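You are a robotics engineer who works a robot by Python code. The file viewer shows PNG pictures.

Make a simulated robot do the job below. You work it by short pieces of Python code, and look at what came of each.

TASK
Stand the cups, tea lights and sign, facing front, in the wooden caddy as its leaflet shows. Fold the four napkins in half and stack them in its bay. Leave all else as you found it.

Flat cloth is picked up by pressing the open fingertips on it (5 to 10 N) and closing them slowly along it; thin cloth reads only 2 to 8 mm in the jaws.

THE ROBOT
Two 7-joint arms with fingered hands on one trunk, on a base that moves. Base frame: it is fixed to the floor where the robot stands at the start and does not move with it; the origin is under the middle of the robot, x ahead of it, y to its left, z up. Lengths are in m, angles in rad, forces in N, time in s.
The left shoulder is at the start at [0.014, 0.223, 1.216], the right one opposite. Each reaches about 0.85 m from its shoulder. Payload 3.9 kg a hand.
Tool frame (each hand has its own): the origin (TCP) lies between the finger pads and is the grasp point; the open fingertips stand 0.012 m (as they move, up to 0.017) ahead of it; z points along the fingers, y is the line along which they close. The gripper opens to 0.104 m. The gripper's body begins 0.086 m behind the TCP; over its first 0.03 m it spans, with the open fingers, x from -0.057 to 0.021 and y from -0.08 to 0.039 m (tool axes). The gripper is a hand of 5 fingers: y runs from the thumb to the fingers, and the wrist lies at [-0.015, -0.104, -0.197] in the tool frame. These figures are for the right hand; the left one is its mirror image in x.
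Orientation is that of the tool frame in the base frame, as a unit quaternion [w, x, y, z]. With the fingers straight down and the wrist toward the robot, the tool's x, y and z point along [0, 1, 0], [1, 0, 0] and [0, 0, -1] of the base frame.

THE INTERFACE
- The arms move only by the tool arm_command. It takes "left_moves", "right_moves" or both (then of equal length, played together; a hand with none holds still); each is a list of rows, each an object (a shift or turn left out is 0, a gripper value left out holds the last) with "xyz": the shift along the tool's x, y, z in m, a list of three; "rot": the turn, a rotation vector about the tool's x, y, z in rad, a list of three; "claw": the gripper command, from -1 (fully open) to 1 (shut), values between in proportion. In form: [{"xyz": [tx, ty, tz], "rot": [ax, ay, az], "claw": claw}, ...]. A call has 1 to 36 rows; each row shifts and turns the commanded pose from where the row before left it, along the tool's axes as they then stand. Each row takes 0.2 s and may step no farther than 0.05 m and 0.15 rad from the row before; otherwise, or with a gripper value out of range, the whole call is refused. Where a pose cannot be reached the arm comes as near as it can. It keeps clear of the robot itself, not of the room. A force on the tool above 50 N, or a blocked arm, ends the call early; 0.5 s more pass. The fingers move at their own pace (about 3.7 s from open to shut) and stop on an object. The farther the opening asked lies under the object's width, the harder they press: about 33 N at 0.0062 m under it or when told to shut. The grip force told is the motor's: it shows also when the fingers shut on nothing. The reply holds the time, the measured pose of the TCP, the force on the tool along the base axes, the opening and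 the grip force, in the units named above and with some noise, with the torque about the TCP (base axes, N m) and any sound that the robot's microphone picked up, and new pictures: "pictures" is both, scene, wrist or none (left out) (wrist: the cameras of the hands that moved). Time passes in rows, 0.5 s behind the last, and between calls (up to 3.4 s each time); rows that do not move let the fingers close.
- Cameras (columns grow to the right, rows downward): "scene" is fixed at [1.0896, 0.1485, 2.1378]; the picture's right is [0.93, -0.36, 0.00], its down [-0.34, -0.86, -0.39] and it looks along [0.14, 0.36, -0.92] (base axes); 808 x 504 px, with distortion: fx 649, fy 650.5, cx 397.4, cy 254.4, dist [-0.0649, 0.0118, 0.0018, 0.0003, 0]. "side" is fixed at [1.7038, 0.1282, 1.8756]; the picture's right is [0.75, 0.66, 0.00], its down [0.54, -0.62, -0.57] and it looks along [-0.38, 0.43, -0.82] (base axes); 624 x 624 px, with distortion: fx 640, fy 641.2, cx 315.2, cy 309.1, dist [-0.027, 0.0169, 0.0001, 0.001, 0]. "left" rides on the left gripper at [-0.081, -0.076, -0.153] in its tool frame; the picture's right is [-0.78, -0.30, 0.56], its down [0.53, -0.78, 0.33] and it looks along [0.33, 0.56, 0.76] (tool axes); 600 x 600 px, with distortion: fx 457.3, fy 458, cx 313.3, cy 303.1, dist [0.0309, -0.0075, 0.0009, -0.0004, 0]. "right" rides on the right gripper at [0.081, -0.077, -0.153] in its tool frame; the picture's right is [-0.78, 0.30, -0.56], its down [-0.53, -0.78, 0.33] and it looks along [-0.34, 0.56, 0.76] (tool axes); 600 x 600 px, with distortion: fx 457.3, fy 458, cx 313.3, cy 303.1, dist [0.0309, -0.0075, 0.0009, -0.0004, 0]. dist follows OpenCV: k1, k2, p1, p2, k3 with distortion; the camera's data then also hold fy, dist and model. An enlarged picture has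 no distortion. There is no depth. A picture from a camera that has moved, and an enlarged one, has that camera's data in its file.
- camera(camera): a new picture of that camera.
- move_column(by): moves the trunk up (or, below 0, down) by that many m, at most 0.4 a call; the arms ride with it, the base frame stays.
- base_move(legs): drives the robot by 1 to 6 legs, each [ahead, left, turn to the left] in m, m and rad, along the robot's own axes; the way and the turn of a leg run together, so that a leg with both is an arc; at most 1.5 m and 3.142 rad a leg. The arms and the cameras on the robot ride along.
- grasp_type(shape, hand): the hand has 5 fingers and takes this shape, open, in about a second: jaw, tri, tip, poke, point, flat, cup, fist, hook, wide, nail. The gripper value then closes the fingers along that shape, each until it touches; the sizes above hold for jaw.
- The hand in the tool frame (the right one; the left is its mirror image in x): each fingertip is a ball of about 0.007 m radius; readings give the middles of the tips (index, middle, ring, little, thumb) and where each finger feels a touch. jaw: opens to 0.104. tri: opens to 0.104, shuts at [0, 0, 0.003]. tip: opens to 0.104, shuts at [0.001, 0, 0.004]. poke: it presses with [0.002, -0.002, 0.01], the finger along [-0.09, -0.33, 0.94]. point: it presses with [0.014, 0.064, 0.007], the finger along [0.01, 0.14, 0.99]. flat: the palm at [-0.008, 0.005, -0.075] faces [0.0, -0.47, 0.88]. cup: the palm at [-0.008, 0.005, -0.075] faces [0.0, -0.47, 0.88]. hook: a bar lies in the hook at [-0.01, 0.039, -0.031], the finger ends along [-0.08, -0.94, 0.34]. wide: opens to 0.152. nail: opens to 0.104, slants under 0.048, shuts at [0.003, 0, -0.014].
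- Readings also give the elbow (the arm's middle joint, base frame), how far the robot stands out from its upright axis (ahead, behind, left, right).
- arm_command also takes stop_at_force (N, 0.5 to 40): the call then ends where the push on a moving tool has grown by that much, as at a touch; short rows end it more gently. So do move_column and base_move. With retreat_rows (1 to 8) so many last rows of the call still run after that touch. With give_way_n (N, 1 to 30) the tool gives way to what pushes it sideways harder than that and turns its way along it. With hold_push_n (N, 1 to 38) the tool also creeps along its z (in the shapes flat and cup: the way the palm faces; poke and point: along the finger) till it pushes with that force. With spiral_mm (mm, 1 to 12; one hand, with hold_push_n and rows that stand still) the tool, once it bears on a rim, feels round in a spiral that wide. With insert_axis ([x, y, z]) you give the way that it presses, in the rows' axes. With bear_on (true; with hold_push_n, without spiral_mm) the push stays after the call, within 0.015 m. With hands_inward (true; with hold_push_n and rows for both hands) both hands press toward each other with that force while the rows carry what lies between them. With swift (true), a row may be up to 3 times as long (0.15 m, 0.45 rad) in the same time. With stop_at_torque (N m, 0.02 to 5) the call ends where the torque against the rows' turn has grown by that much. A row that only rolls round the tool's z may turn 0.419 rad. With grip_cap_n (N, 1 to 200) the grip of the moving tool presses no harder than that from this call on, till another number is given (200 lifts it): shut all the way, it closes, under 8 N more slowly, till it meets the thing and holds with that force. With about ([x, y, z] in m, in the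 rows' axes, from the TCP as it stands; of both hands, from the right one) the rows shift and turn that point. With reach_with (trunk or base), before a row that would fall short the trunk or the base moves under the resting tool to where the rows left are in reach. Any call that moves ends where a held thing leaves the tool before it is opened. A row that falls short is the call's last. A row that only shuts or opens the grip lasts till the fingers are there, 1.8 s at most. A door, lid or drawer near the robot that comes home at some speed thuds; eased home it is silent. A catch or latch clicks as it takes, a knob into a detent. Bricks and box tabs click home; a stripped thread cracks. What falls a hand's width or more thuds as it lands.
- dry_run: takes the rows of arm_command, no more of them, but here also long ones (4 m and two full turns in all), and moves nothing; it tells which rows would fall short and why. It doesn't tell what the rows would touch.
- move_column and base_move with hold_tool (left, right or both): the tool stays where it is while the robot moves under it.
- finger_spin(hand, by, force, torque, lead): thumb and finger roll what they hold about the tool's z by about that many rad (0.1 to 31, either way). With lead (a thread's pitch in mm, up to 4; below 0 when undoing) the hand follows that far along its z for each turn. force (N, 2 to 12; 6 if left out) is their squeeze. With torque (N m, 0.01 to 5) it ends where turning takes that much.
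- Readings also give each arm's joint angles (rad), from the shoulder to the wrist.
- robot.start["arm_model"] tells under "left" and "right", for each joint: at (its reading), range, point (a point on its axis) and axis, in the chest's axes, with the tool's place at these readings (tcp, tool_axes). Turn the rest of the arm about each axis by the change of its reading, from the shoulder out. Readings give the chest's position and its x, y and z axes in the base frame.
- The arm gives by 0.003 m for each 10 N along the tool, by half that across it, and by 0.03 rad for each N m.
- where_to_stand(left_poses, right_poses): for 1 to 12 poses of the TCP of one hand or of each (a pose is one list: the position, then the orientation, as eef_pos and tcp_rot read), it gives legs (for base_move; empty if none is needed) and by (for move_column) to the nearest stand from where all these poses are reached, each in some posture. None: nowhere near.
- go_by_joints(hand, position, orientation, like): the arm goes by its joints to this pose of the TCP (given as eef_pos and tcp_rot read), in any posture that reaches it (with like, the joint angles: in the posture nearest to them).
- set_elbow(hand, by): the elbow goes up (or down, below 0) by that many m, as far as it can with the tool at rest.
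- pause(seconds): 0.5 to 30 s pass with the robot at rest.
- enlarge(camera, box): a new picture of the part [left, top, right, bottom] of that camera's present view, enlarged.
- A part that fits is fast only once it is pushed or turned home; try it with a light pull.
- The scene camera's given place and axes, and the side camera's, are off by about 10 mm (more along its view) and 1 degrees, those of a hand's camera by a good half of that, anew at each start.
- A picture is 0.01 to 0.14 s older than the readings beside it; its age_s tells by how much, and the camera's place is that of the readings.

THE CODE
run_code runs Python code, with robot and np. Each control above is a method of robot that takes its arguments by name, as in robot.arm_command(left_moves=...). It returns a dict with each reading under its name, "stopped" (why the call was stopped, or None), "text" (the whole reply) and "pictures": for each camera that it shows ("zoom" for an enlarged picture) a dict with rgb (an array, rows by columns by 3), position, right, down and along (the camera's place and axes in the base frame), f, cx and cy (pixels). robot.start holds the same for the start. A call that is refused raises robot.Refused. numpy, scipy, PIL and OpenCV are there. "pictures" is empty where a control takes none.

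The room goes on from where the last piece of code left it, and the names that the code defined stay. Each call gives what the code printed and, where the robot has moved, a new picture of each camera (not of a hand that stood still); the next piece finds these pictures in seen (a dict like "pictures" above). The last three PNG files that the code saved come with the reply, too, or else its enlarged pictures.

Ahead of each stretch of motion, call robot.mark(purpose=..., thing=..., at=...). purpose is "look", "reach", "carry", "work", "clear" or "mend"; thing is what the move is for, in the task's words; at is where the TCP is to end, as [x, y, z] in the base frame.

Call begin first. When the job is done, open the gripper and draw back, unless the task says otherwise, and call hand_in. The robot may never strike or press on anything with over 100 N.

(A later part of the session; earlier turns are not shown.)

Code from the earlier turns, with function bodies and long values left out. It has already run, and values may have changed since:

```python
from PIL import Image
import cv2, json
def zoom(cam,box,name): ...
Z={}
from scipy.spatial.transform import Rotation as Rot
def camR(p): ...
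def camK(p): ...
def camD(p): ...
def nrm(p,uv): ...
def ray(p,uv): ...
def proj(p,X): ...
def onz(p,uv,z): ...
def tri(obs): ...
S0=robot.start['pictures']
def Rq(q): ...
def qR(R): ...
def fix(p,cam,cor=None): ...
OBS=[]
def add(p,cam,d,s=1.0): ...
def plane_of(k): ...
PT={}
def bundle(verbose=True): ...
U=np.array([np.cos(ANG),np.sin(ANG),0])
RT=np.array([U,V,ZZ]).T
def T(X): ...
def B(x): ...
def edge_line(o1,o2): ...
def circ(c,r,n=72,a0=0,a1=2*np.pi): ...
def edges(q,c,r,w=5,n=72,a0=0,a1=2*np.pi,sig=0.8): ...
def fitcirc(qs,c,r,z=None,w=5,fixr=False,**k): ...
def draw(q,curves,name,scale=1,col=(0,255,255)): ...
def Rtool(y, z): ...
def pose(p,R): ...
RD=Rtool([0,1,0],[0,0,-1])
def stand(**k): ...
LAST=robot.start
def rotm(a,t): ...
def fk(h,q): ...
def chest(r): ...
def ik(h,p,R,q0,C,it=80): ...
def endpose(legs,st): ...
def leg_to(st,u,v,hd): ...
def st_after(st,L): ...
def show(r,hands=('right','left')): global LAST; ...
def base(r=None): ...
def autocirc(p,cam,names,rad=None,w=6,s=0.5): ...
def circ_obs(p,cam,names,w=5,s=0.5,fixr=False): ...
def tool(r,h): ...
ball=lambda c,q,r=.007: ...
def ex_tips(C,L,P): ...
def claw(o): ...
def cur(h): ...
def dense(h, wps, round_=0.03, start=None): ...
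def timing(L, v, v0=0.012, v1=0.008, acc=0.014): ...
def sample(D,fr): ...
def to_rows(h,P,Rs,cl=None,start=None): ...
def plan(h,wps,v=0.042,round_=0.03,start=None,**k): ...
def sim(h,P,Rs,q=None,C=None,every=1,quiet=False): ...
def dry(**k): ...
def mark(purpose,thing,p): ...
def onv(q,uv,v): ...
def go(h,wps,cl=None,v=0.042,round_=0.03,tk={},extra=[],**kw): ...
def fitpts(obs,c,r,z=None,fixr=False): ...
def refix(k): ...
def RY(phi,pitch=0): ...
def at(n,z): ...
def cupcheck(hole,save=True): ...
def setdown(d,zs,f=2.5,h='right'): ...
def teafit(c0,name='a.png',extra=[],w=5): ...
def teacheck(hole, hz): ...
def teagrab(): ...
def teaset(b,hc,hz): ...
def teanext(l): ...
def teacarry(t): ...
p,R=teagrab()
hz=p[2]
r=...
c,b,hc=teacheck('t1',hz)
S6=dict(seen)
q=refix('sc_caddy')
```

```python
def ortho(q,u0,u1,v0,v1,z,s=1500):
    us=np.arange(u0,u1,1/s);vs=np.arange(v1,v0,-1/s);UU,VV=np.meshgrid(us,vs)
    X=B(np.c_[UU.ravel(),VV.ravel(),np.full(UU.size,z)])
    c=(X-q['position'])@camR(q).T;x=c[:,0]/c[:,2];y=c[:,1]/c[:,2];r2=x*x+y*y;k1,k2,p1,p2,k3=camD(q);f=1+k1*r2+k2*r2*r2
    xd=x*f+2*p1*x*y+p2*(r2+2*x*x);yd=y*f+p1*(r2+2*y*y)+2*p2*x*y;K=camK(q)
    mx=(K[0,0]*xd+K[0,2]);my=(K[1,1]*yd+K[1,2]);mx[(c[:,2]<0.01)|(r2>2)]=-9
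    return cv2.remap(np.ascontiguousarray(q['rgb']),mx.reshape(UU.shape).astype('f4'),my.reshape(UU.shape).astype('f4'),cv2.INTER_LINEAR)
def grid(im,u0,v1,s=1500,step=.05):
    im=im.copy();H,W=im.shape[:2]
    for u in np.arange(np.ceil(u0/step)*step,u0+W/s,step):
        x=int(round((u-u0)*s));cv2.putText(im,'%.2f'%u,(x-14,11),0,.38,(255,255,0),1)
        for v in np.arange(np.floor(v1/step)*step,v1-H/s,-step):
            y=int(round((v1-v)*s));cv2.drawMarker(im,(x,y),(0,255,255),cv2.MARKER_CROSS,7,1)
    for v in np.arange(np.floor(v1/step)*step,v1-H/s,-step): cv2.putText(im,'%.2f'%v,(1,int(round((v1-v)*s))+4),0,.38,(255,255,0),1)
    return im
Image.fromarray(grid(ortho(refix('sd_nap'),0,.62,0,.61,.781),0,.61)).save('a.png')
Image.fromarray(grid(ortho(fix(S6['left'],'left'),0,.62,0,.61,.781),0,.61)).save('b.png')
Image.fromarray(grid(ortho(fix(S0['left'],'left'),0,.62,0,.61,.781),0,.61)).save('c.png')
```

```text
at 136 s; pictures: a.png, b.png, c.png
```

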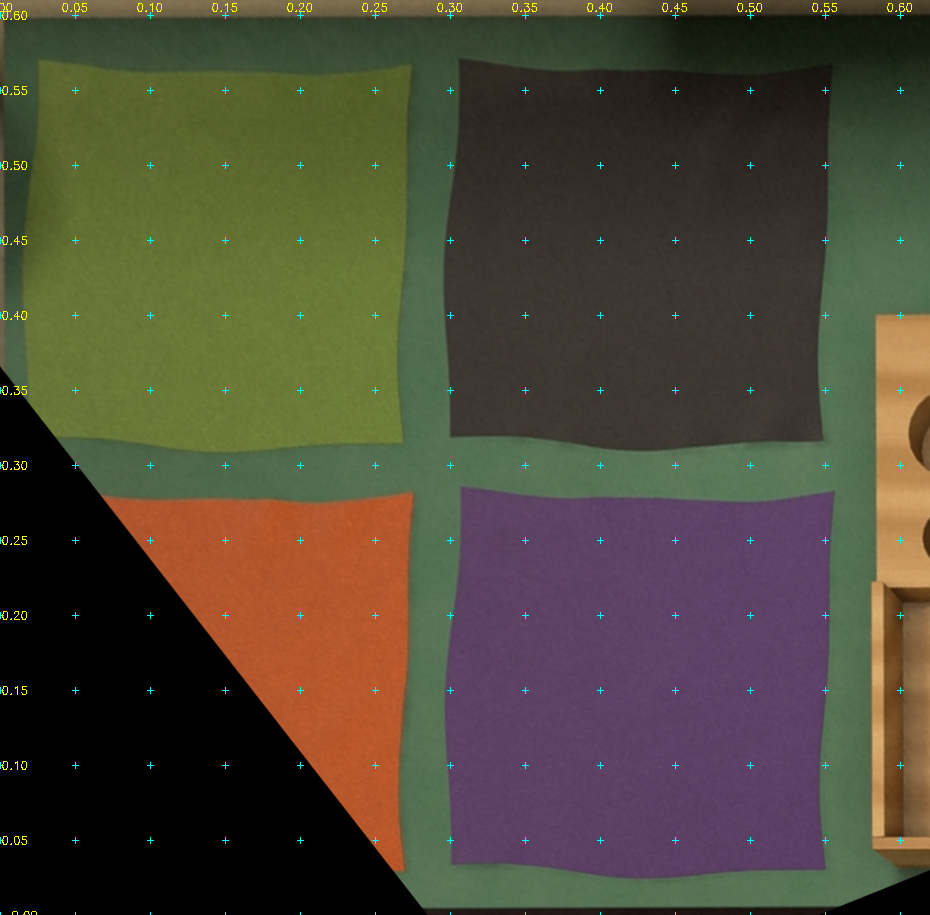

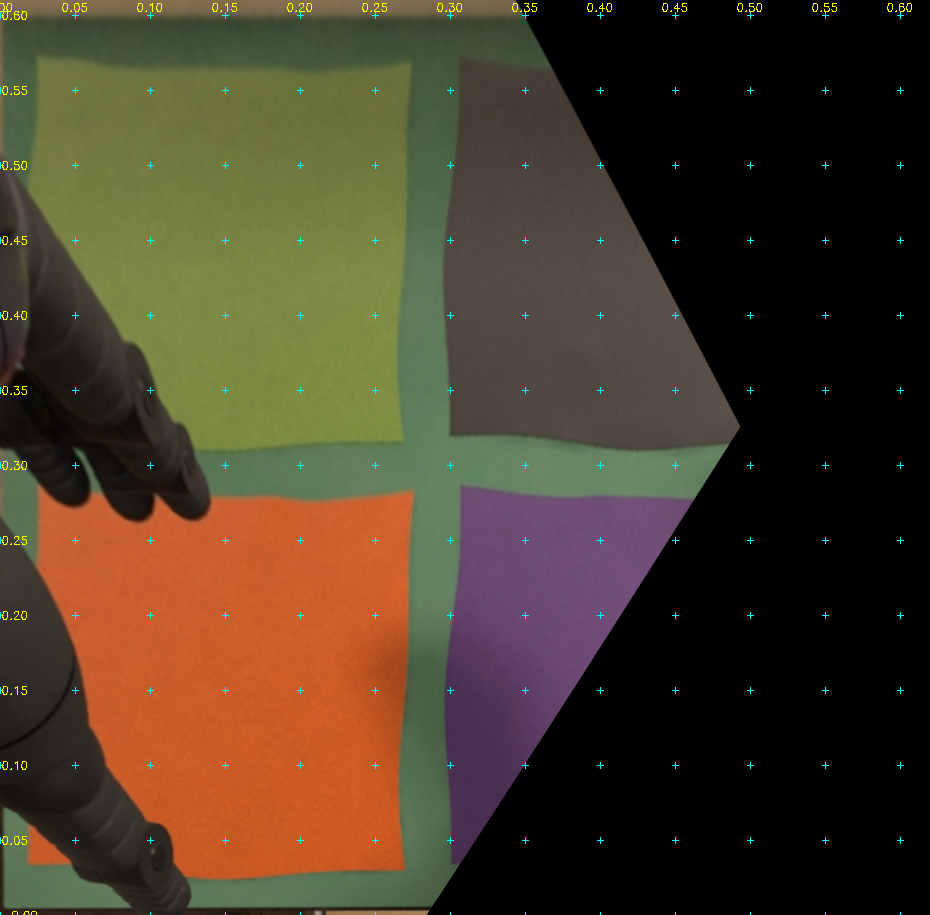

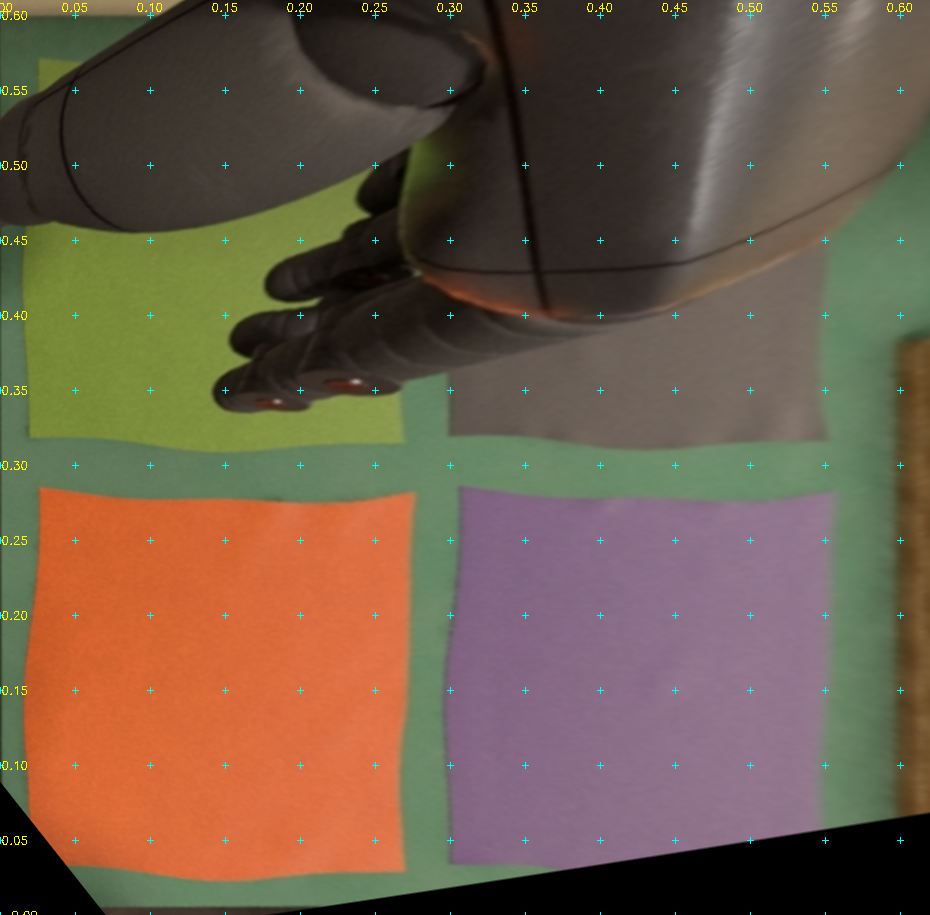

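```python
def RN(h,yaw=6,roll=4,pitch=0):
    s=1 if h=='right' else -1
    M=Rot.from_euler('z',s*yaw,degrees=True)*Rot.from_euler('y',s*roll,degrees=True)*Rot.from_euler('x',pitch,degrees=True)
    return RT@M.as_matrix()@RT.T@RD
for h in('right','left'):
    R=RT.T@RN(h);s=1 if h=='right' else -1;print(h,R@[s*.083,-.086,-.172],R@[-s*.009,.03,.004],R@[s*.009,.03,.004],R@[0,-.03,.003])
DH=0.098
def both(c,dv=0): return {'left':np.array(c)+[-DH,0,0],'right':np.array(c)+[DH,0,0]}
def emu(bu,bv,cs,pitch=0):
    x,y,hh=LAST['robot x, y, heading'];b=T([x,y,0]);off=np.array([b[0]-bu,b[1]-bv,0])
    mv={}
    for h in('left','right'):
        P=[both(c)[h]+off for c in cs];mv[h+'_moves']=to_rows(h,P,[RN(h,pitch=pitch)]*len(P))
    r=robot.dry_run(**mv);print((bu,bv),[l[:420] for l in r['text'].split('\n') if 'fingertips' not in l])
    for h in('left','right'):
        q=LAST[h+'_joint angles'];s0=cur(h)
        for c in cs:
            P,Rs=plan(h,[(both(c)[h]+off,RN(h,pitch=pitch))],start=s0);q=sim(h,P,Rs,q,quiet=True);s0=(P[-1],Rs[-1])
            q,e,J=ik(h,B(P[-1]),Rs[-1],q,chest(LAST));print('   ',h,c,round(e,3),q.round(2),'elb',(T(J[3])-off).round(2))
pick=[[.424,.156,.85],[.424,.156,.795],[.424,.1,.92]];lay=[[.769,-.02,.92],[.769,.08,.86],[.769,.168,.803],[.769,.168,.87]]
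emu(.60,-.47,pick+lay)
emu(.65,-.45,pick+lay)
```

```text
right [-0.0614 -0.0929  0.1774] [ 0.0055  0.0307 -0.0046] [-0.0123  0.0289 -0.0034] [ 0.0029 -0.0299 -0.003 ]
left [ 0.0614 -0.0929  0.1774] [-0.0055  0.0307 -0.0046] [ 0.0123  0.0289 -0.0034] [-0.0029 -0.0299 -0.003 ]
(0.6, -0.47) ['left hand would fall short: row 4, 5, 6, 7 (row 4: joint 2 at its end (1 is at the shoulder); short by 0.128 m and 0.0 rad; the last pose is in reach with the trunk moved by -0.05 m; with reach_with the robot looks for a place from which the rows are in reach)']
    left [0.424, 0.156, 0.85] 0.0 [-0.58  2.39  0.6   1.65  1.74 -0.58  0.68] elb [ 0.16 -0.2   1.15]
    left [0.424, 0.156, 0.795] 0.0 [-0.67  2.42  0.53  1.66  1.6  -0.45  0.82] elb [ 0.17 -0.18  1.14]
    left [0.424, 0.1, 0.92] 0.0 [-0.32  2.29  0.57  1.82  1.79 -0.74  0.69] elb [ 0.14 -0.26  1.18]
    left [0.769, -0.02, 0.92] 0.118 [-0.82  2.55  1.44  2.15  1.35 -1.27  1.72] elb [ 0.21 -0.12  1.08]
    left [0.769, 0.08, 0.86] 0.177 [-1.13  2.55  1.52  2.03  1.04 -1.18  1.48] elb [ 0.21 -0.12  1.06]
    left [0.769, 0.168, 0.803] 0.193 [-1.13  2.55  1.32  1.85  0.97 -0.91  1.43] elb [ 0.21 -0.11  1.05]
    left [0.769, 0.168, 0.87] 0.17 [-1.13  2.55  1.42  1.83  1.08 -0.97  1.34] elb [ 0.21 -0.11  1.05]
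    right [0.424, 0.156, 0.85] 0.0 [ 2.14  0.08 -1.89  1.33  1.35 -1.06  1.3 ] elb [ 0.83 -0.08  1.1 ]
    right [0.424, 0.156, 0.795] 0.0 [ 2.06  0.06 -1.95  1.34  1.26 -1.    1.38] elb [ 0.82 -0.07  1.07]
    right [0.424, 0.1, 0.92] 0.0 [ 2.29  0.13 -1.81  1.52  1.44 -1.19  1.37] elb [ 0.85 -0.1   1.14]
    right [0.769, -0.02, 0.92] 0.0 [ 2.52  1.32 -1.9   2.25  1.49 -1.26  0.89] elb [ 1.13 -0.31  1.06]
    right [0.769, 0.08, 0.86] 0.0 [ 2.31  1.11 -2.    1.96  1.36 -1.    0.84] elb [ 1.11 -0.25  1.07]
    right [0.769, 0.168, 0.803] 0.0 [ 2.12  0.9  -2.02  1.6   1.39 -0.8   0.74] elb [ 1.07 -0.18  1.06]
    right [0.769, 0.168, 0.87] 0.0 [ 2.23  0.9  -1.97  1.58  1.51 -0.93  0.65] elb [ 1.07 -0.19  1.08]
(0.65, -0.45) ['every row is in reach']
    left [0.424, 0.156, 0.85] 0.0 [-0.51  2.26  0.53  1.68  1.77 -0.6   0.54] elb [ 0.18 -0.21  1.14]
    left [0.424, 0.156, 0.795] 0.0 [-0.61  2.28  0.48  1.69  1.65 -0.46  0.65] elb [ 0.18 -0.19  1.13]
    left [0.424, 0.1, 0.92] 0.0 [-0.22  2.15  0.49  1.84  1.8  -0.79  0.55] elb [ 0.16 -0.27  1.16]
    left [0.769, -0.02, 0.92] 0.068 [-0.82  2.55  1.49  2.22  1.37 -1.35  1.7 ] elb [ 0.26 -0.1   1.08]
    left [0.769, 0.08, 0.86] 0.063 [-1.13  2.55  1.77  2.03  1.02 -1.43  1.37] elb [ 0.26 -0.09  1.05]
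    left [0.769, 0.168, 0.803] 0.155 [-1.13  2.55  1.33  1.85  1.02 -0.98  1.4 ] elb [ 0.26 -0.09  1.05]
    left [0.769, 0.168, 0.87] 0.14 [-1.13  2.55  1.46  1.83  1.12 -1.09  1.3 ] elb [ 0.26 -0.09  1.06]
    right [0.424, 0.156, 0.85] 0.0 [ 2.13 -0.05 -1.87  1.27  1.35 -1.1   1.36] elb [ 0.84 -0.06  1.09]
    right [0.424, 0.156, 0.795] 0.0 [ 2.05 -0.06 -1.93  1.28  1.26 -1.04  1.44] elb [ 0.83 -0.05  1.07]
    right [0.424, 0.1, 0.92] 0.0 [ 2.29  0.   -1.78  1.45  1.44 -1.23  1.44] elb [ 0.85 -0.08  1.14]
    right [0.769, -0.02, 0.92] 0.0 [ 2.51  1.2  -1.86  2.35  1.47 -1.28  1.11] elb [ 1.17 -0.27  1.08]
    right [0.769, 0.08, 0.86] 0.0 [ 2.3   1.03 -1.96  2.06  1.29 -1.05  1.05] elb [ 1.14 -0.21  1.08]
    right [0.769, 0.168, 0.803] 0.0 [ 2.12  0.85 -1.99  1.72  1.27 -0.86  0.95] elb [ 1.11 -0.15  1.06]
    right [0.769, 0.168, 0.87] 0.0 [ 2.23  0.85 -1.94  1.7   1.42 -0.97  0.85] elb [ 1.11 -0.16  1.08]
at 136 s; pictures: scene, side
```

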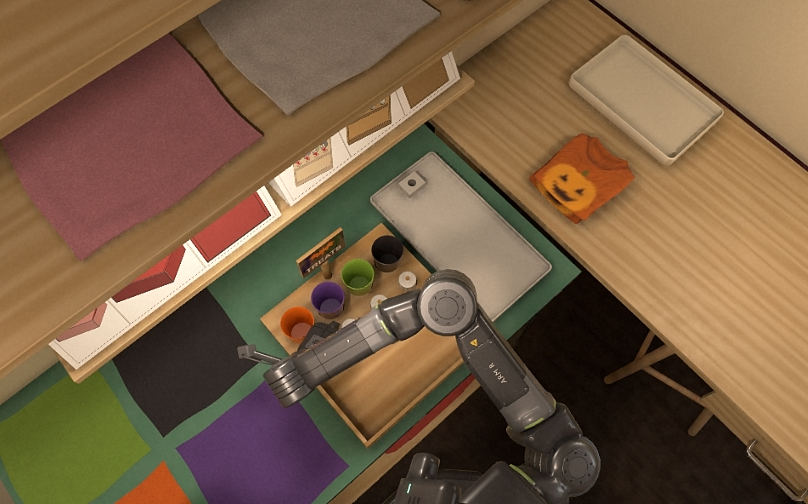

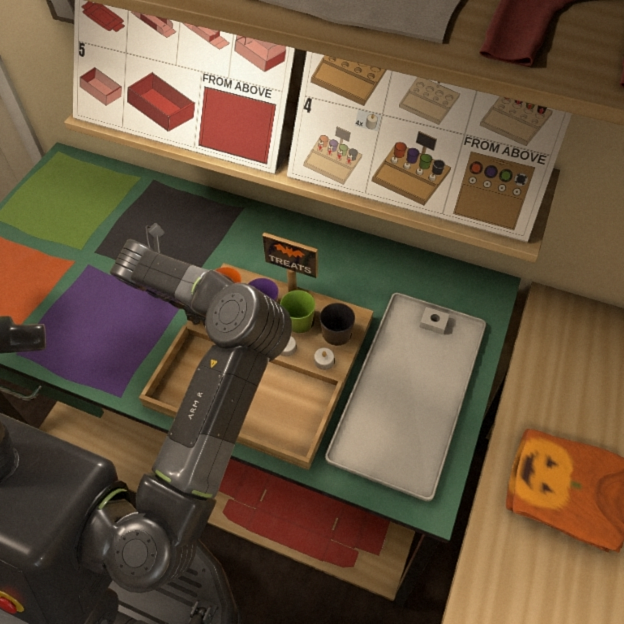

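```python
x,y,hh=LAST['robot x, y, heading'];b=T([x,y,0]);off=np.array([0,b[1]+.47,0])
cs=[[.647,.238,.87]]+[np.array(c)+off for c in([.523,.156,.85],[.523,.156,.795],[.523,-.02,.92],[.523,.08,.86],[.523,.168,.803])]
dry(right_moves=to_rows('right',np.array(cs),[RY(65)]+[RN('right')]*5))
C=chest(LAST);C2=(C[0]-RT@off,C[1])
qL,e,J=ik('left',B(both([.424,.156,.86])['left']),RN('left'),[2.15,.9,-1.95,1.6,1.4,-.9,.75],C2);print(qL,e,T(J[3]))
q0=np.array(LAST['left_joint angles'])
for s in np.linspace(0,1,9):
    x,R,P,A=fk('left',q0+(qL-q0)*s);print(round(s,2),T(C2[1]@x+C2[0]).round(3),T(C2[1]@P[3]+C2[0]).round(2),(RT.T@C2[1]@R)[:,2].round(2))
q=qL;s0=(both([.424,.156,.86])['left'],RN('left'))
for c in pick+lay:
    P,Rs=plan('left',[(both(c)['left'],RN('left'))],start=s0);q=sim('left',P,Rs,q,C2,quiet=True);s0=(P[-1],Rs[-1]);q=sim('left',P[-1:],Rs[-1:],q,C2)
```

```text
every row is in reach
[ 2.1995  0.947  -1.9312  1.6427  1.454  -0.9422  0.6882] 2.6070066861572132e-05 [ 0.1189 -0.1969  1.0688]
0.0 [ 0.214 -0.128  0.986] [ 0.05 -0.36  0.95] [-0.  0. -1.]
0.12 [ 0.24  -0.087  0.973] [ 0.06 -0.33  0.94] [ 0.13 -0.02 -0.99]
0.25 [ 0.27  -0.046  0.96 ] [ 0.06 -0.31  0.94] [ 0.23 -0.04 -0.97]
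0.38 [ 0.303 -0.006  0.946] [ 0.07 -0.28  0.94] [ 0.3  -0.07 -0.95]
0.5 [0.335 0.03  0.929] [ 0.08 -0.25  0.95] [ 0.32 -0.1  -0.94]
0.62 [0.36  0.063 0.909] [ 0.09 -0.23  0.97] [ 0.31 -0.11 -0.95]
0.75 [0.371 0.094 0.888] [ 0.1  -0.21  1.  ] [ 0.26 -0.1  -0.96]
0.88 [0.361 0.125 0.87 ] [ 0.11 -0.2   1.03] [ 0.18 -0.06 -0.98]
1.0 [0.326 0.156 0.86 ] [ 0.12 -0.2   1.07] [ 0.07 -0.01 -1.  ]
0 [0.326 0.156 0.85 ] err 0.0001 q [ 2.18  0.95 -1.94  1.65  1.44 -0.92  0.7 ] elb [ 0.12 -0.2   1.07] wr [0.29 0.06 1.05]
0 [0.326 0.156 0.795] err 0.0001 q [ 2.09  0.95 -1.98  1.66  1.33 -0.82  0.77] elb [ 0.12 -0.19  1.05] wr [0.29 0.06 0.99]
0 [0.326 0.1   0.92 ] err 0.0001 q [ 2.36  1.06 -1.89  1.83  1.5  -1.11  0.73] elb [ 0.1  -0.24  1.08] wr [ 0.29 -0.    1.12]
0 [ 0.671 -0.02   0.92 ] err 0.0001 q [ 2.41  0.18 -1.74  1.93  1.44 -1.3   1.73] elb [ 0.33 -0.12  1.18] wr [ 0.63 -0.12  1.12]
0 [0.671 0.08  0.86 ] err 0.0001 q [ 2.23  0.15 -1.87  1.66  1.3  -1.15  1.55] elb [ 0.34 -0.09  1.12] wr [ 0.63 -0.02  1.06]
0 [0.671 0.168 0.803] err 0.0002 q [ 2.06  0.07 -1.93  1.3   1.28 -1.    1.33] elb [ 0.37 -0.07  1.07] wr [0.63 0.07 1.  ]
0 [0.671 0.168 0.87 ] err 0.0001 q [ 2.15  0.07 -1.86  1.27  1.39 -1.08  1.23] elb [ 0.37 -0.08  1.1 ] wr [0.63 0.07 1.07]
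at 136 s; pictures: scene, side
```

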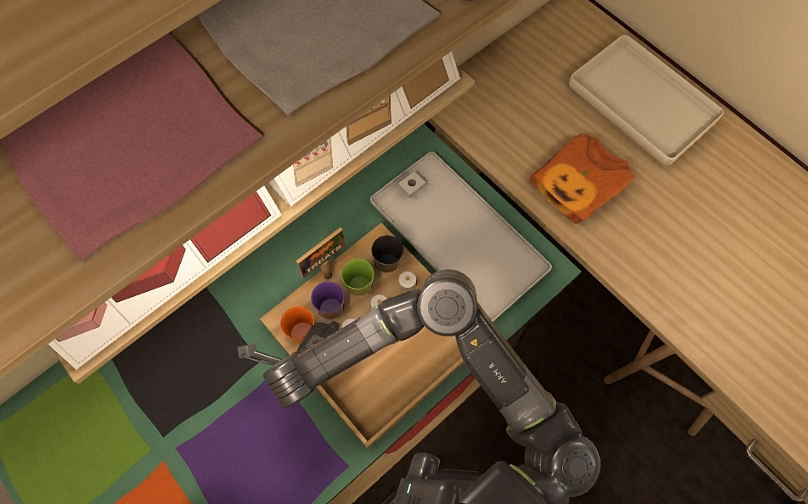

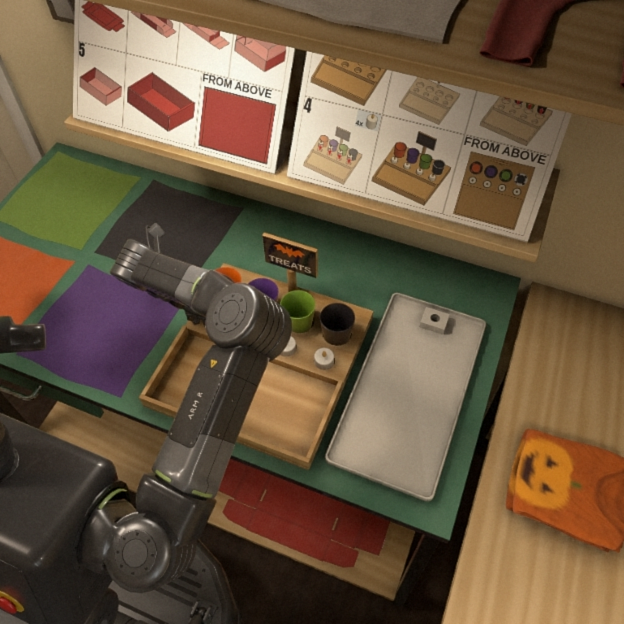

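```python
p,R=cur('right');mark('clear','tea light',p+[0,-.01,.05])
r=go('right',[(p+[0,-.002,.035],R),(p+[0,-.02,.05],R)],round_=.012,tk=dict(v0=.008,v1=.012,acc=.008))
PUR={'left':np.array([.326,.1585,0]),'right':np.array([.522,.154,0])}
mark('reach','purple napkin',PUR['left']+[0,0,.793])
r=robot.base_move(legs=[leg_to(LAST['robot x, y, heading'],0.597,-0.47,90)]);show(r);base()
r=robot.grasp_type(shape='tri',hand='left');show(r,['left'])
ps=pose(PUR['left']+[0,0,.86],RN('left'))
r=robot.go_by_joints(hand='left',position=ps[:3],orientation=ps[3:],like=[float(v) for v in qL]);show(r);print(r['left_joint angles'])
def plan2(W,v=.042,round_=.025,**k):
    D={h:dense(h,W[h],round_) for h in W};fr=timing(max(D[h][0][-1] for h in D),v,**k)
    return {h:sample(D[h],fr) for h in D}
def go2(W,cl=None,v=.042,round_=.025,tk={},extra=[],dryrun=False,**kw):
    S=plan2(W,v,round_,**tk);mv={h+'_moves':to_rows(h,*S[h],cl)+extra for h in S}
    if dryrun:
        r=robot.dry_run(**mv);t=[l[:420] for l in r['text'].split('\n') if 'fingertips' not in l];print(len(mv['left_moves']),t);return t
    r=robot.arm_command(**mv,**kw);show(r);return r
W={'left':[(PUR['left']+[0,0,.80],RN('left'))],'right':[([.56,.12,.865],RY(15)),(PUR['right']+[0,0,.835],RN('right')),(PUR['right']+[0,0,.80],RN('right'))]}
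go2(W,dryrun=True)
r=go2(W,claw(.046),tk=dict(v0=.012,v1=.004,acc=.008),round_=.02)
print(r['left_fingertips'],r['right_fingertips'])
```

```text
t 137.4 stopped None
right p [0.6468 0.2174 0.8712] y [ 0.906  0.423 -0.001] z [-0.001  0.001 -1.   ] F [ 0.2 -0.1  0. ] open 0.0502 grip 0.0
{"right joints allow a turn about the tool's z of": [1.047, -5.061]}
t 139.6 stopped None
right p [0.6447 0.0459 0.8701] y [ 0.905  0.425 -0.001] z [-0.001  0.001 -1.   ] F [ 0.1  0.1 -0.2] open 0.0502 grip 0.0
left p [ 0.2105 -0.1271  0.9842] y [-0.     1.    -0.003] z [ 0.004 -0.003 -1.   ] F [ 0.3 -0.3  0.8] open 0.1037 grip 0.2
base [ 0.5937 -0.4656] 89.77625042325982 chest [ 0.593  -0.4292  1.0068] [[0.001, 0.97, -0.243], [-1.0, 0.0, -0.002], [-0.002, 0.243, 0.97]] [0.56, 0.44, 0.62, 0.31] [-0.13, 0.262]
t 140.5 stopped None
left p [ 0.2105 -0.1275  0.9844] y [-0.     1.    -0.002] z [ 0.002 -0.002 -1.   ] F [ 0.3 -0.4  0.8] open 0.1022 grip 0.1
t 145.9 stopped None
right p [0.6447 0.0456 0.8704] y [ 0.905  0.425 -0.001] z [-0.001  0.001 -1.   ] F [-0.1  0.   0. ] open 0.0502 grip 0.3
left p [0.3261 0.1588 0.86  ] y [ 0.1    0.995 -0.001] z [ 0.072 -0.008 -0.997] F [ 0.2 -0.4  0.8] open 0.1022 grip 0.2
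[2.145, 0.951, -1.847, 1.644, 1.422, -0.984, 0.693]
14 ['every row is in reach']
t 149.4 stopped None
right p [0.5221 0.1547 0.8001] y [-0.105  0.994 -0.004] z [-0.072 -0.012 -0.997] F [ 0.  -0.2  0. ] open 0.0471 grip 0.0
left p [0.3257 0.1589 0.8003] y [ 0.11   0.994 -0.   ] z [ 0.072 -0.008 -0.997] F [ 0.3 -0.1  0.5] open 0.0467 grip 0.1
{"left joints allow a turn about the tool's z of": [1.92, -2.618], "right joints allow a turn about the tool's z of": [1.222, -1.745]}
[[-0.008, 0.0307, 0.0043], [0.0094, 0.0305, 0.0026], [0.0256, -0.0075, -0.0551], [0.0361, -0.0081, -0.0619], [-0.0006, -0.0302, 0.0034]] [[0.009, 0.0303, 0.0039], [-0.0091, 0.0308, 0.0044], [-0.0244, -0.0072, -0.0558], [-0.036, -0.0075, -0.062], [0.0004, -0.0308, 0.0036]]
at 149 s; pictures: scene, right, left, side
```

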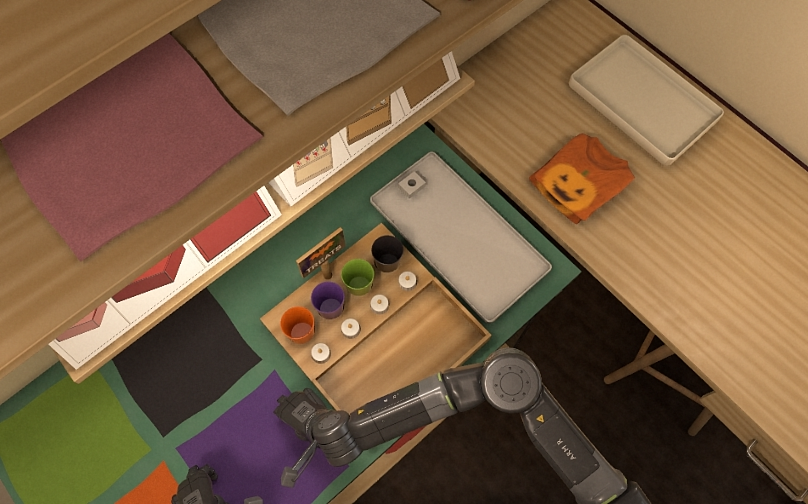

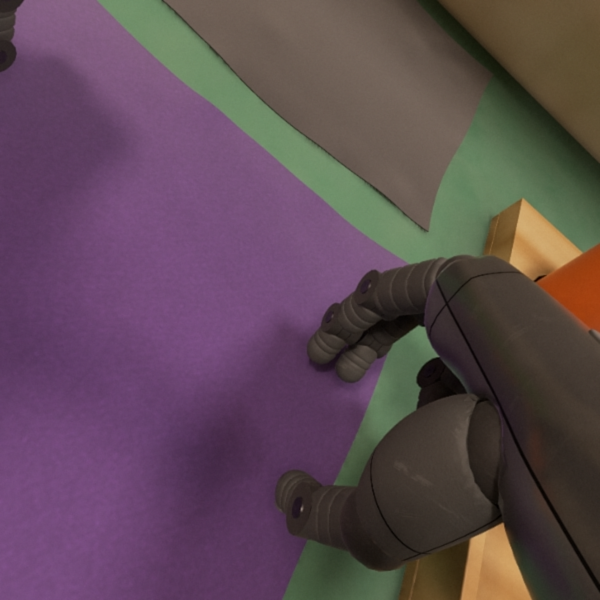

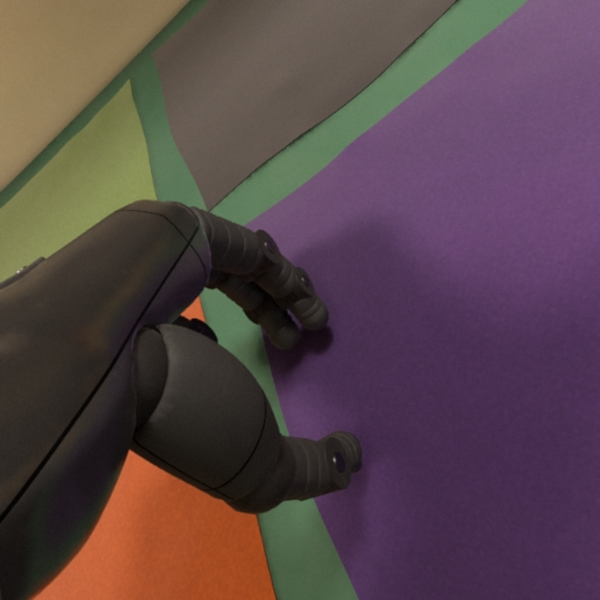

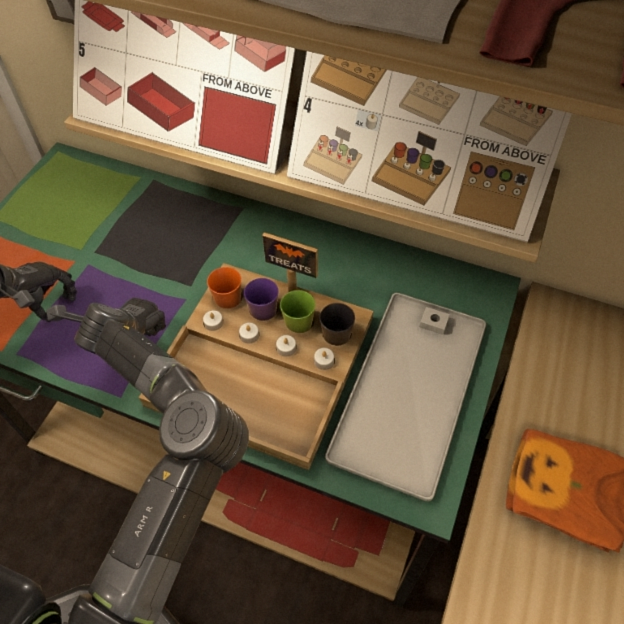

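```python
mark('work','purple napkin',PUR['right']+[0,0,.792])
rows=[dict(xyz=[0,0,.003]),dict(xyz=[0,0,.002]),{},{},{}]
r=robot.arm_command(left_moves=rows,right_moves=rows,hold_push_n=7,bear_on=True,grip_cap_n=25);show(r)
print(r['left_ft_torque'],r['right_ft_torque'])
for h in('left','right'):
    p,R=cur(h);print(h,[(p+RT.T@R@np.array(t)).round(4) for t in np.array(r[h+'_fingertips'])[[0,1,4]]],RT.T@np.array(r[h+'_ft_torque']))
```

```text
t 150.9 stopped None
right p [0.5217 0.155  0.7927] y [-0.1    0.995  0.006] z [-0.073 -0.001 -0.997] F [1.4 0.7 9.6] open 0.046 grip 0.1
left p [0.3263 0.1591 0.7923] y [0.106 0.994 0.004] z [ 0.067 -0.003 -0.998] F [-1.3 -0.3  9.5] open 0.0467 grip 0.0
{'left_mean force': [-1.0, -0.26, 7.65], 'left_still pressing with': 7, 'left_touch': [None, [0.0136, 0.028, 0.011], None, None, None], 'right_mean force': [0.55, 0.83, 8.32], 'right_still pressing with': 7, "left joints allow a turn about the tool's z of": [1.92, -2.618], "right joints allow a turn about the tool's z of": [1.222, -1.745]}
[-0.11, 0.1, 0.06] [0.21, 0.01, -0.07]
left [array([0.3378, 0.1888, 0.7887]), array([0.321 , 0.1885, 0.7896]), array([0.323 , 0.1272, 0.7889])] [-0.0707  0.1308  0.06  ]
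right [array([0.5094, 0.1842, 0.7896]), array([0.5269, 0.1843, 0.7881]), array([0.5241, 0.1243, 0.789 ])] [ 0.2015 -0.06   -0.07  ]
at 151 s; pictures: scene, right, left, side
```

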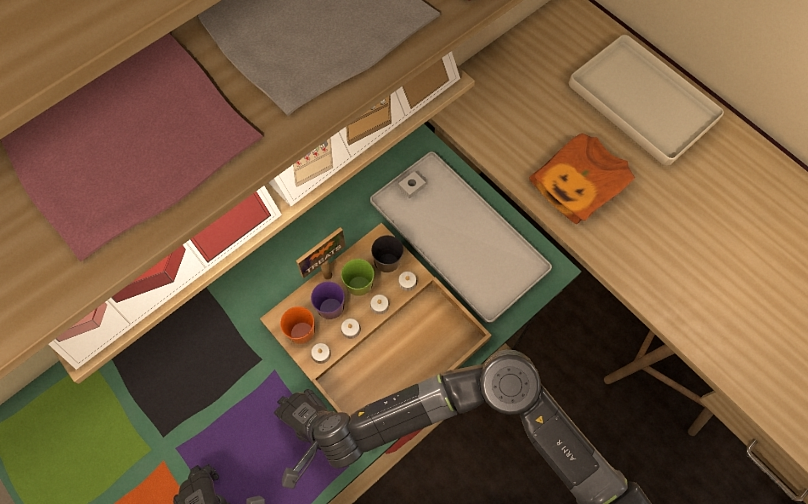

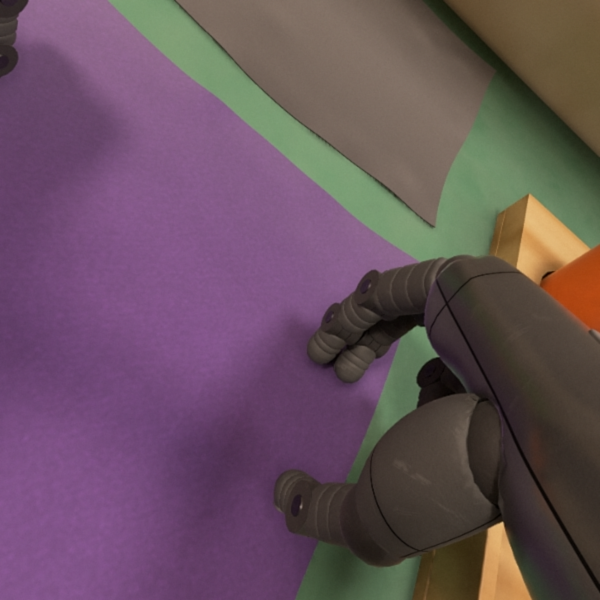

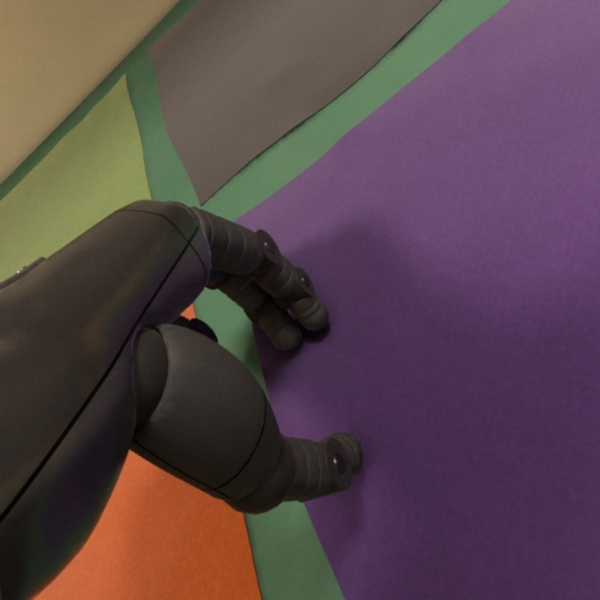

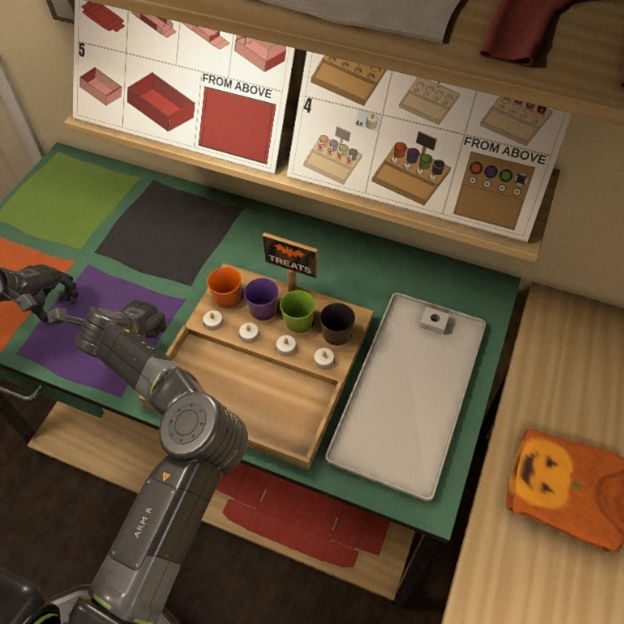

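```python
pR,RR=cur('right');rot=[float(v) for v in RR.T@(U*0.009)]
cl=[claw(o) for o in(.042,.038,.034,.030,.026,.022,.018,.014,.010,.005)]+[1,1]
L=[{},{}]+[dict(claw=c) for c in cl];Rr=[dict(rot=rot),{}]+[dict(claw=c) for c in cl]
r=robot.arm_command(left_moves=L,right_moves=Rr,hold_push_n=7,grip_cap_n=25);show(r)
for h in('left','right'):
    p,R=cur(h);print(h,np.array(r[h+'_fingertips'])[[0,1,4]],RT.T@np.array(r[h+'_ft_torque']))
Z['a']=zoom('side',[0,240,200,410],'a.png')
```

```text
t 152.4 stopped stopped in row 4 (left hand): the held thing left the tool; the commanded pose is now the measured one
right p [0.521  0.1555 0.7926] y [-0.102  0.995  0.012] z [-0.072  0.004 -0.997] F [0.6 0.1 5. ] open 0.0357 grip 0.1
left p [0.3266 0.159  0.7924] y [0.108 0.994 0.004] z [ 0.069 -0.003 -0.998] F [-0.  -1.9  2.9] open 0.0361 grip 0.1
{'left_mean force': [-0.54, 0.79, 6.02], 'left_touch': [None, [0.0136, 0.0236, 0.0125], None, None, None], 'right_mean force': [-0.08, 1.09, 5.74], "left joints allow a turn about the tool's z of": [1.92, -2.618], "right joints allow a turn about the tool's z of": [1.222, -1.745], 'stopped in row 4 (left hand)': 'the held thing left the tool; the commanded pose is now the measured one'}
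left [[-0.0081  0.0266  0.0031]
 [ 0.0095  0.0253  0.0033]
 [ 0.0003 -0.0268  0.0033]] [0.077  0.0684 0.05  ]
right [[ 0.0091  0.0272  0.004 ]
 [-0.0087  0.0255  0.0039]
 [ 0.0005 -0.0251  0.003 ]] [ 0.0283 -0.0099 -0.03  ]
at 152 s; pictures: scene, right, left, side, a.png
```

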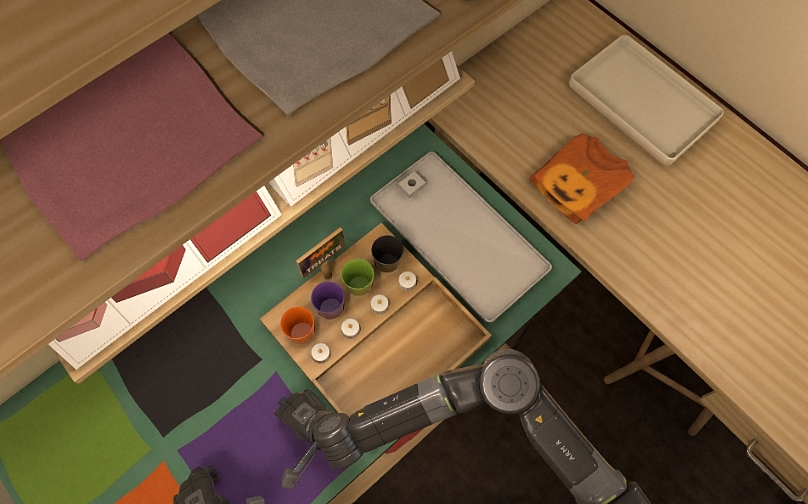

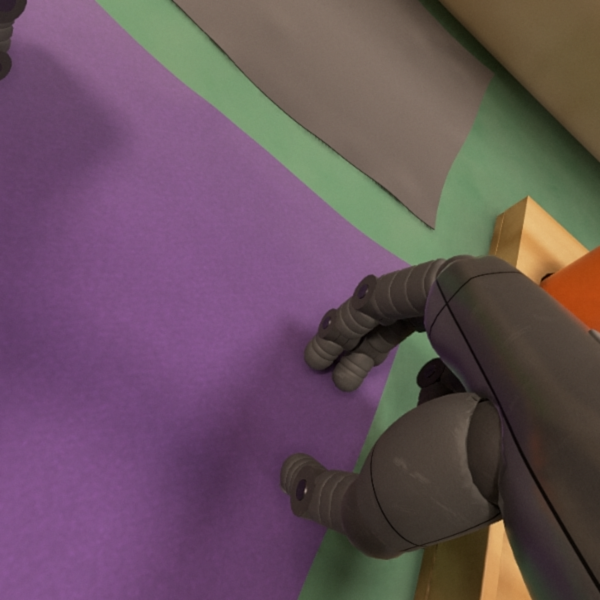

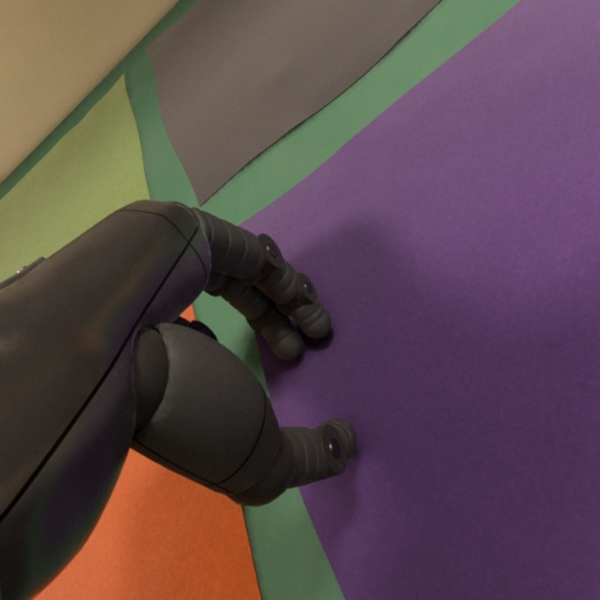

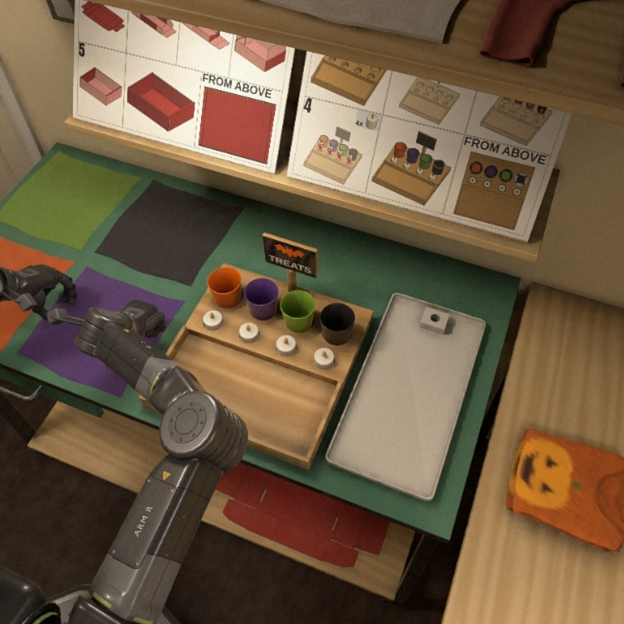

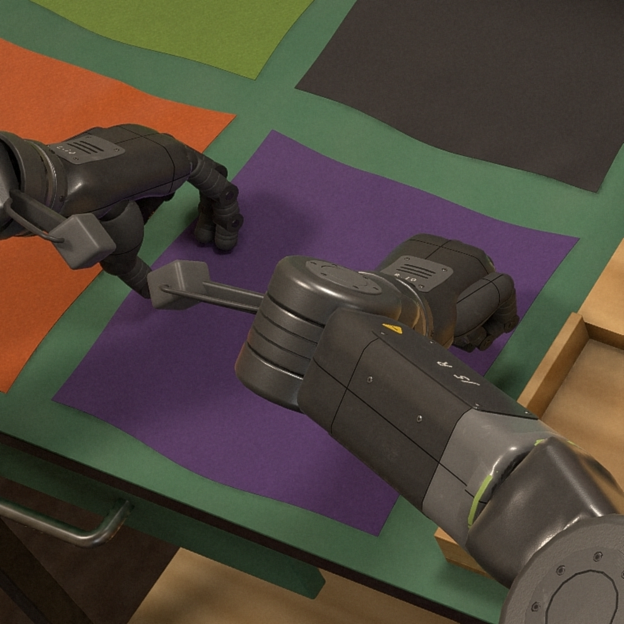

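```python
q=fix(Z['a'],'side')
for n,uv in dict(purpleBL=(272,130),purpleBR=(579,239),purpleFL=(52,400),purpleFR=(378,535)).items(): print(n,((T(onz(q,uv,.781))-T(PT[n]))*1000).round(1))
Z['b']=zoom('right',[220,280,420,540],'b.png')
Z['c']=zoom('left',[220,260,420,520],'c.png')
```

```text
purpleBL [ 0.7 -6.4  1. ]
purpleBR [ 1.1 -6.3  0.7]
purpleFL [0.4 2.1 0.2]
purpleFR [-0.2 -0.3  1.2]
at 152 s; pictures: b.png, c.png
```

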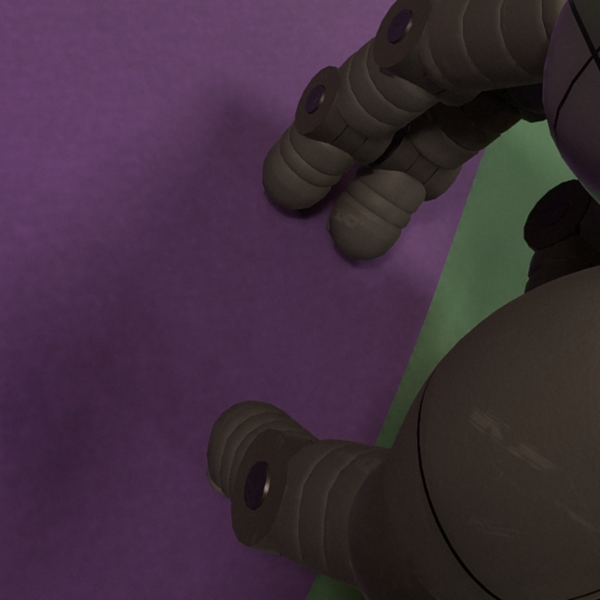

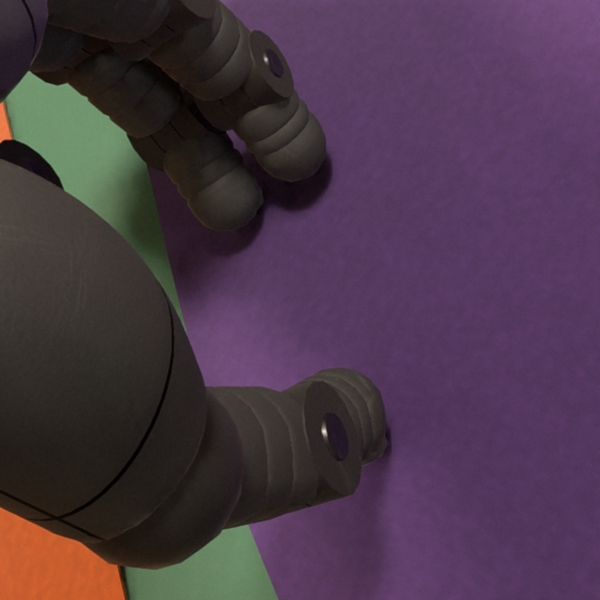

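```python
rows=[{},{},{},dict(claw=1),{}]
r=robot.arm_command(left_moves=rows,right_moves=rows,hold_push_n=9,grip_cap_n=25);show(r)
for h in('left','right'):
    p,R=cur(h);print(h,np.array(r[h+'_fingertips'])[[0,1,4]],RT.T@np.array(r[h+'_ft_torque']))
Z['a']=zoom('side',[0,240,200,410],'a.png')
Z['b']=zoom('right',[220,280,420,540],'b.png')
Z['c']=zoom('left',[220,260,420,520],'c.png')
```

```text
t 155.7 stopped stopped in row 4 (right hand): the held thing left the tool; the commanded pose is now the measured one
right p [0.5213 0.1562 0.7917] y [-0.1    0.995  0.011] z [-0.07   0.004 -0.998] F [0.5 0.3 5.7] open 0.0 grip 0.1
left p [0.327  0.1599 0.7934] y [0.108 0.994 0.01 ] z [ 0.068  0.003 -0.998] F [ 0.2 -1.8  3. ] open 0.038 grip 0.0
{'left_mean force': [0.34, -1.86, 8.13], 'left_touch': [None, [0.0129, 0.0254, 0.0131], None, None, None], 'right_mean force': [0.15, -0.28, 7.73], "left joints allow a turn about the tool's z of": [1.92, -2.618], "right joints allow a turn about the tool's z of": [1.222, -1.745], 'stopped in row 4 (right hand)': 'the held thing left the tool; the commanded pose is now the measured one'}
left [[-0.0081  0.0266  0.0031]
 [ 0.0079  0.027   0.0049]
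 [-0.0002 -0.0281  0.0027]] [0.052  0.0878 0.04  ]
right [[ 0.0092 -0.0007  0.0032]
 [-0.0088  0.0074  0.0031]
 [-0.0036 -0.0055  0.0026]] [ 0.0217 -0.0288 -0.01  ]
at 156 s; pictures: scene, right, side, a.png, b.png, c.png
```

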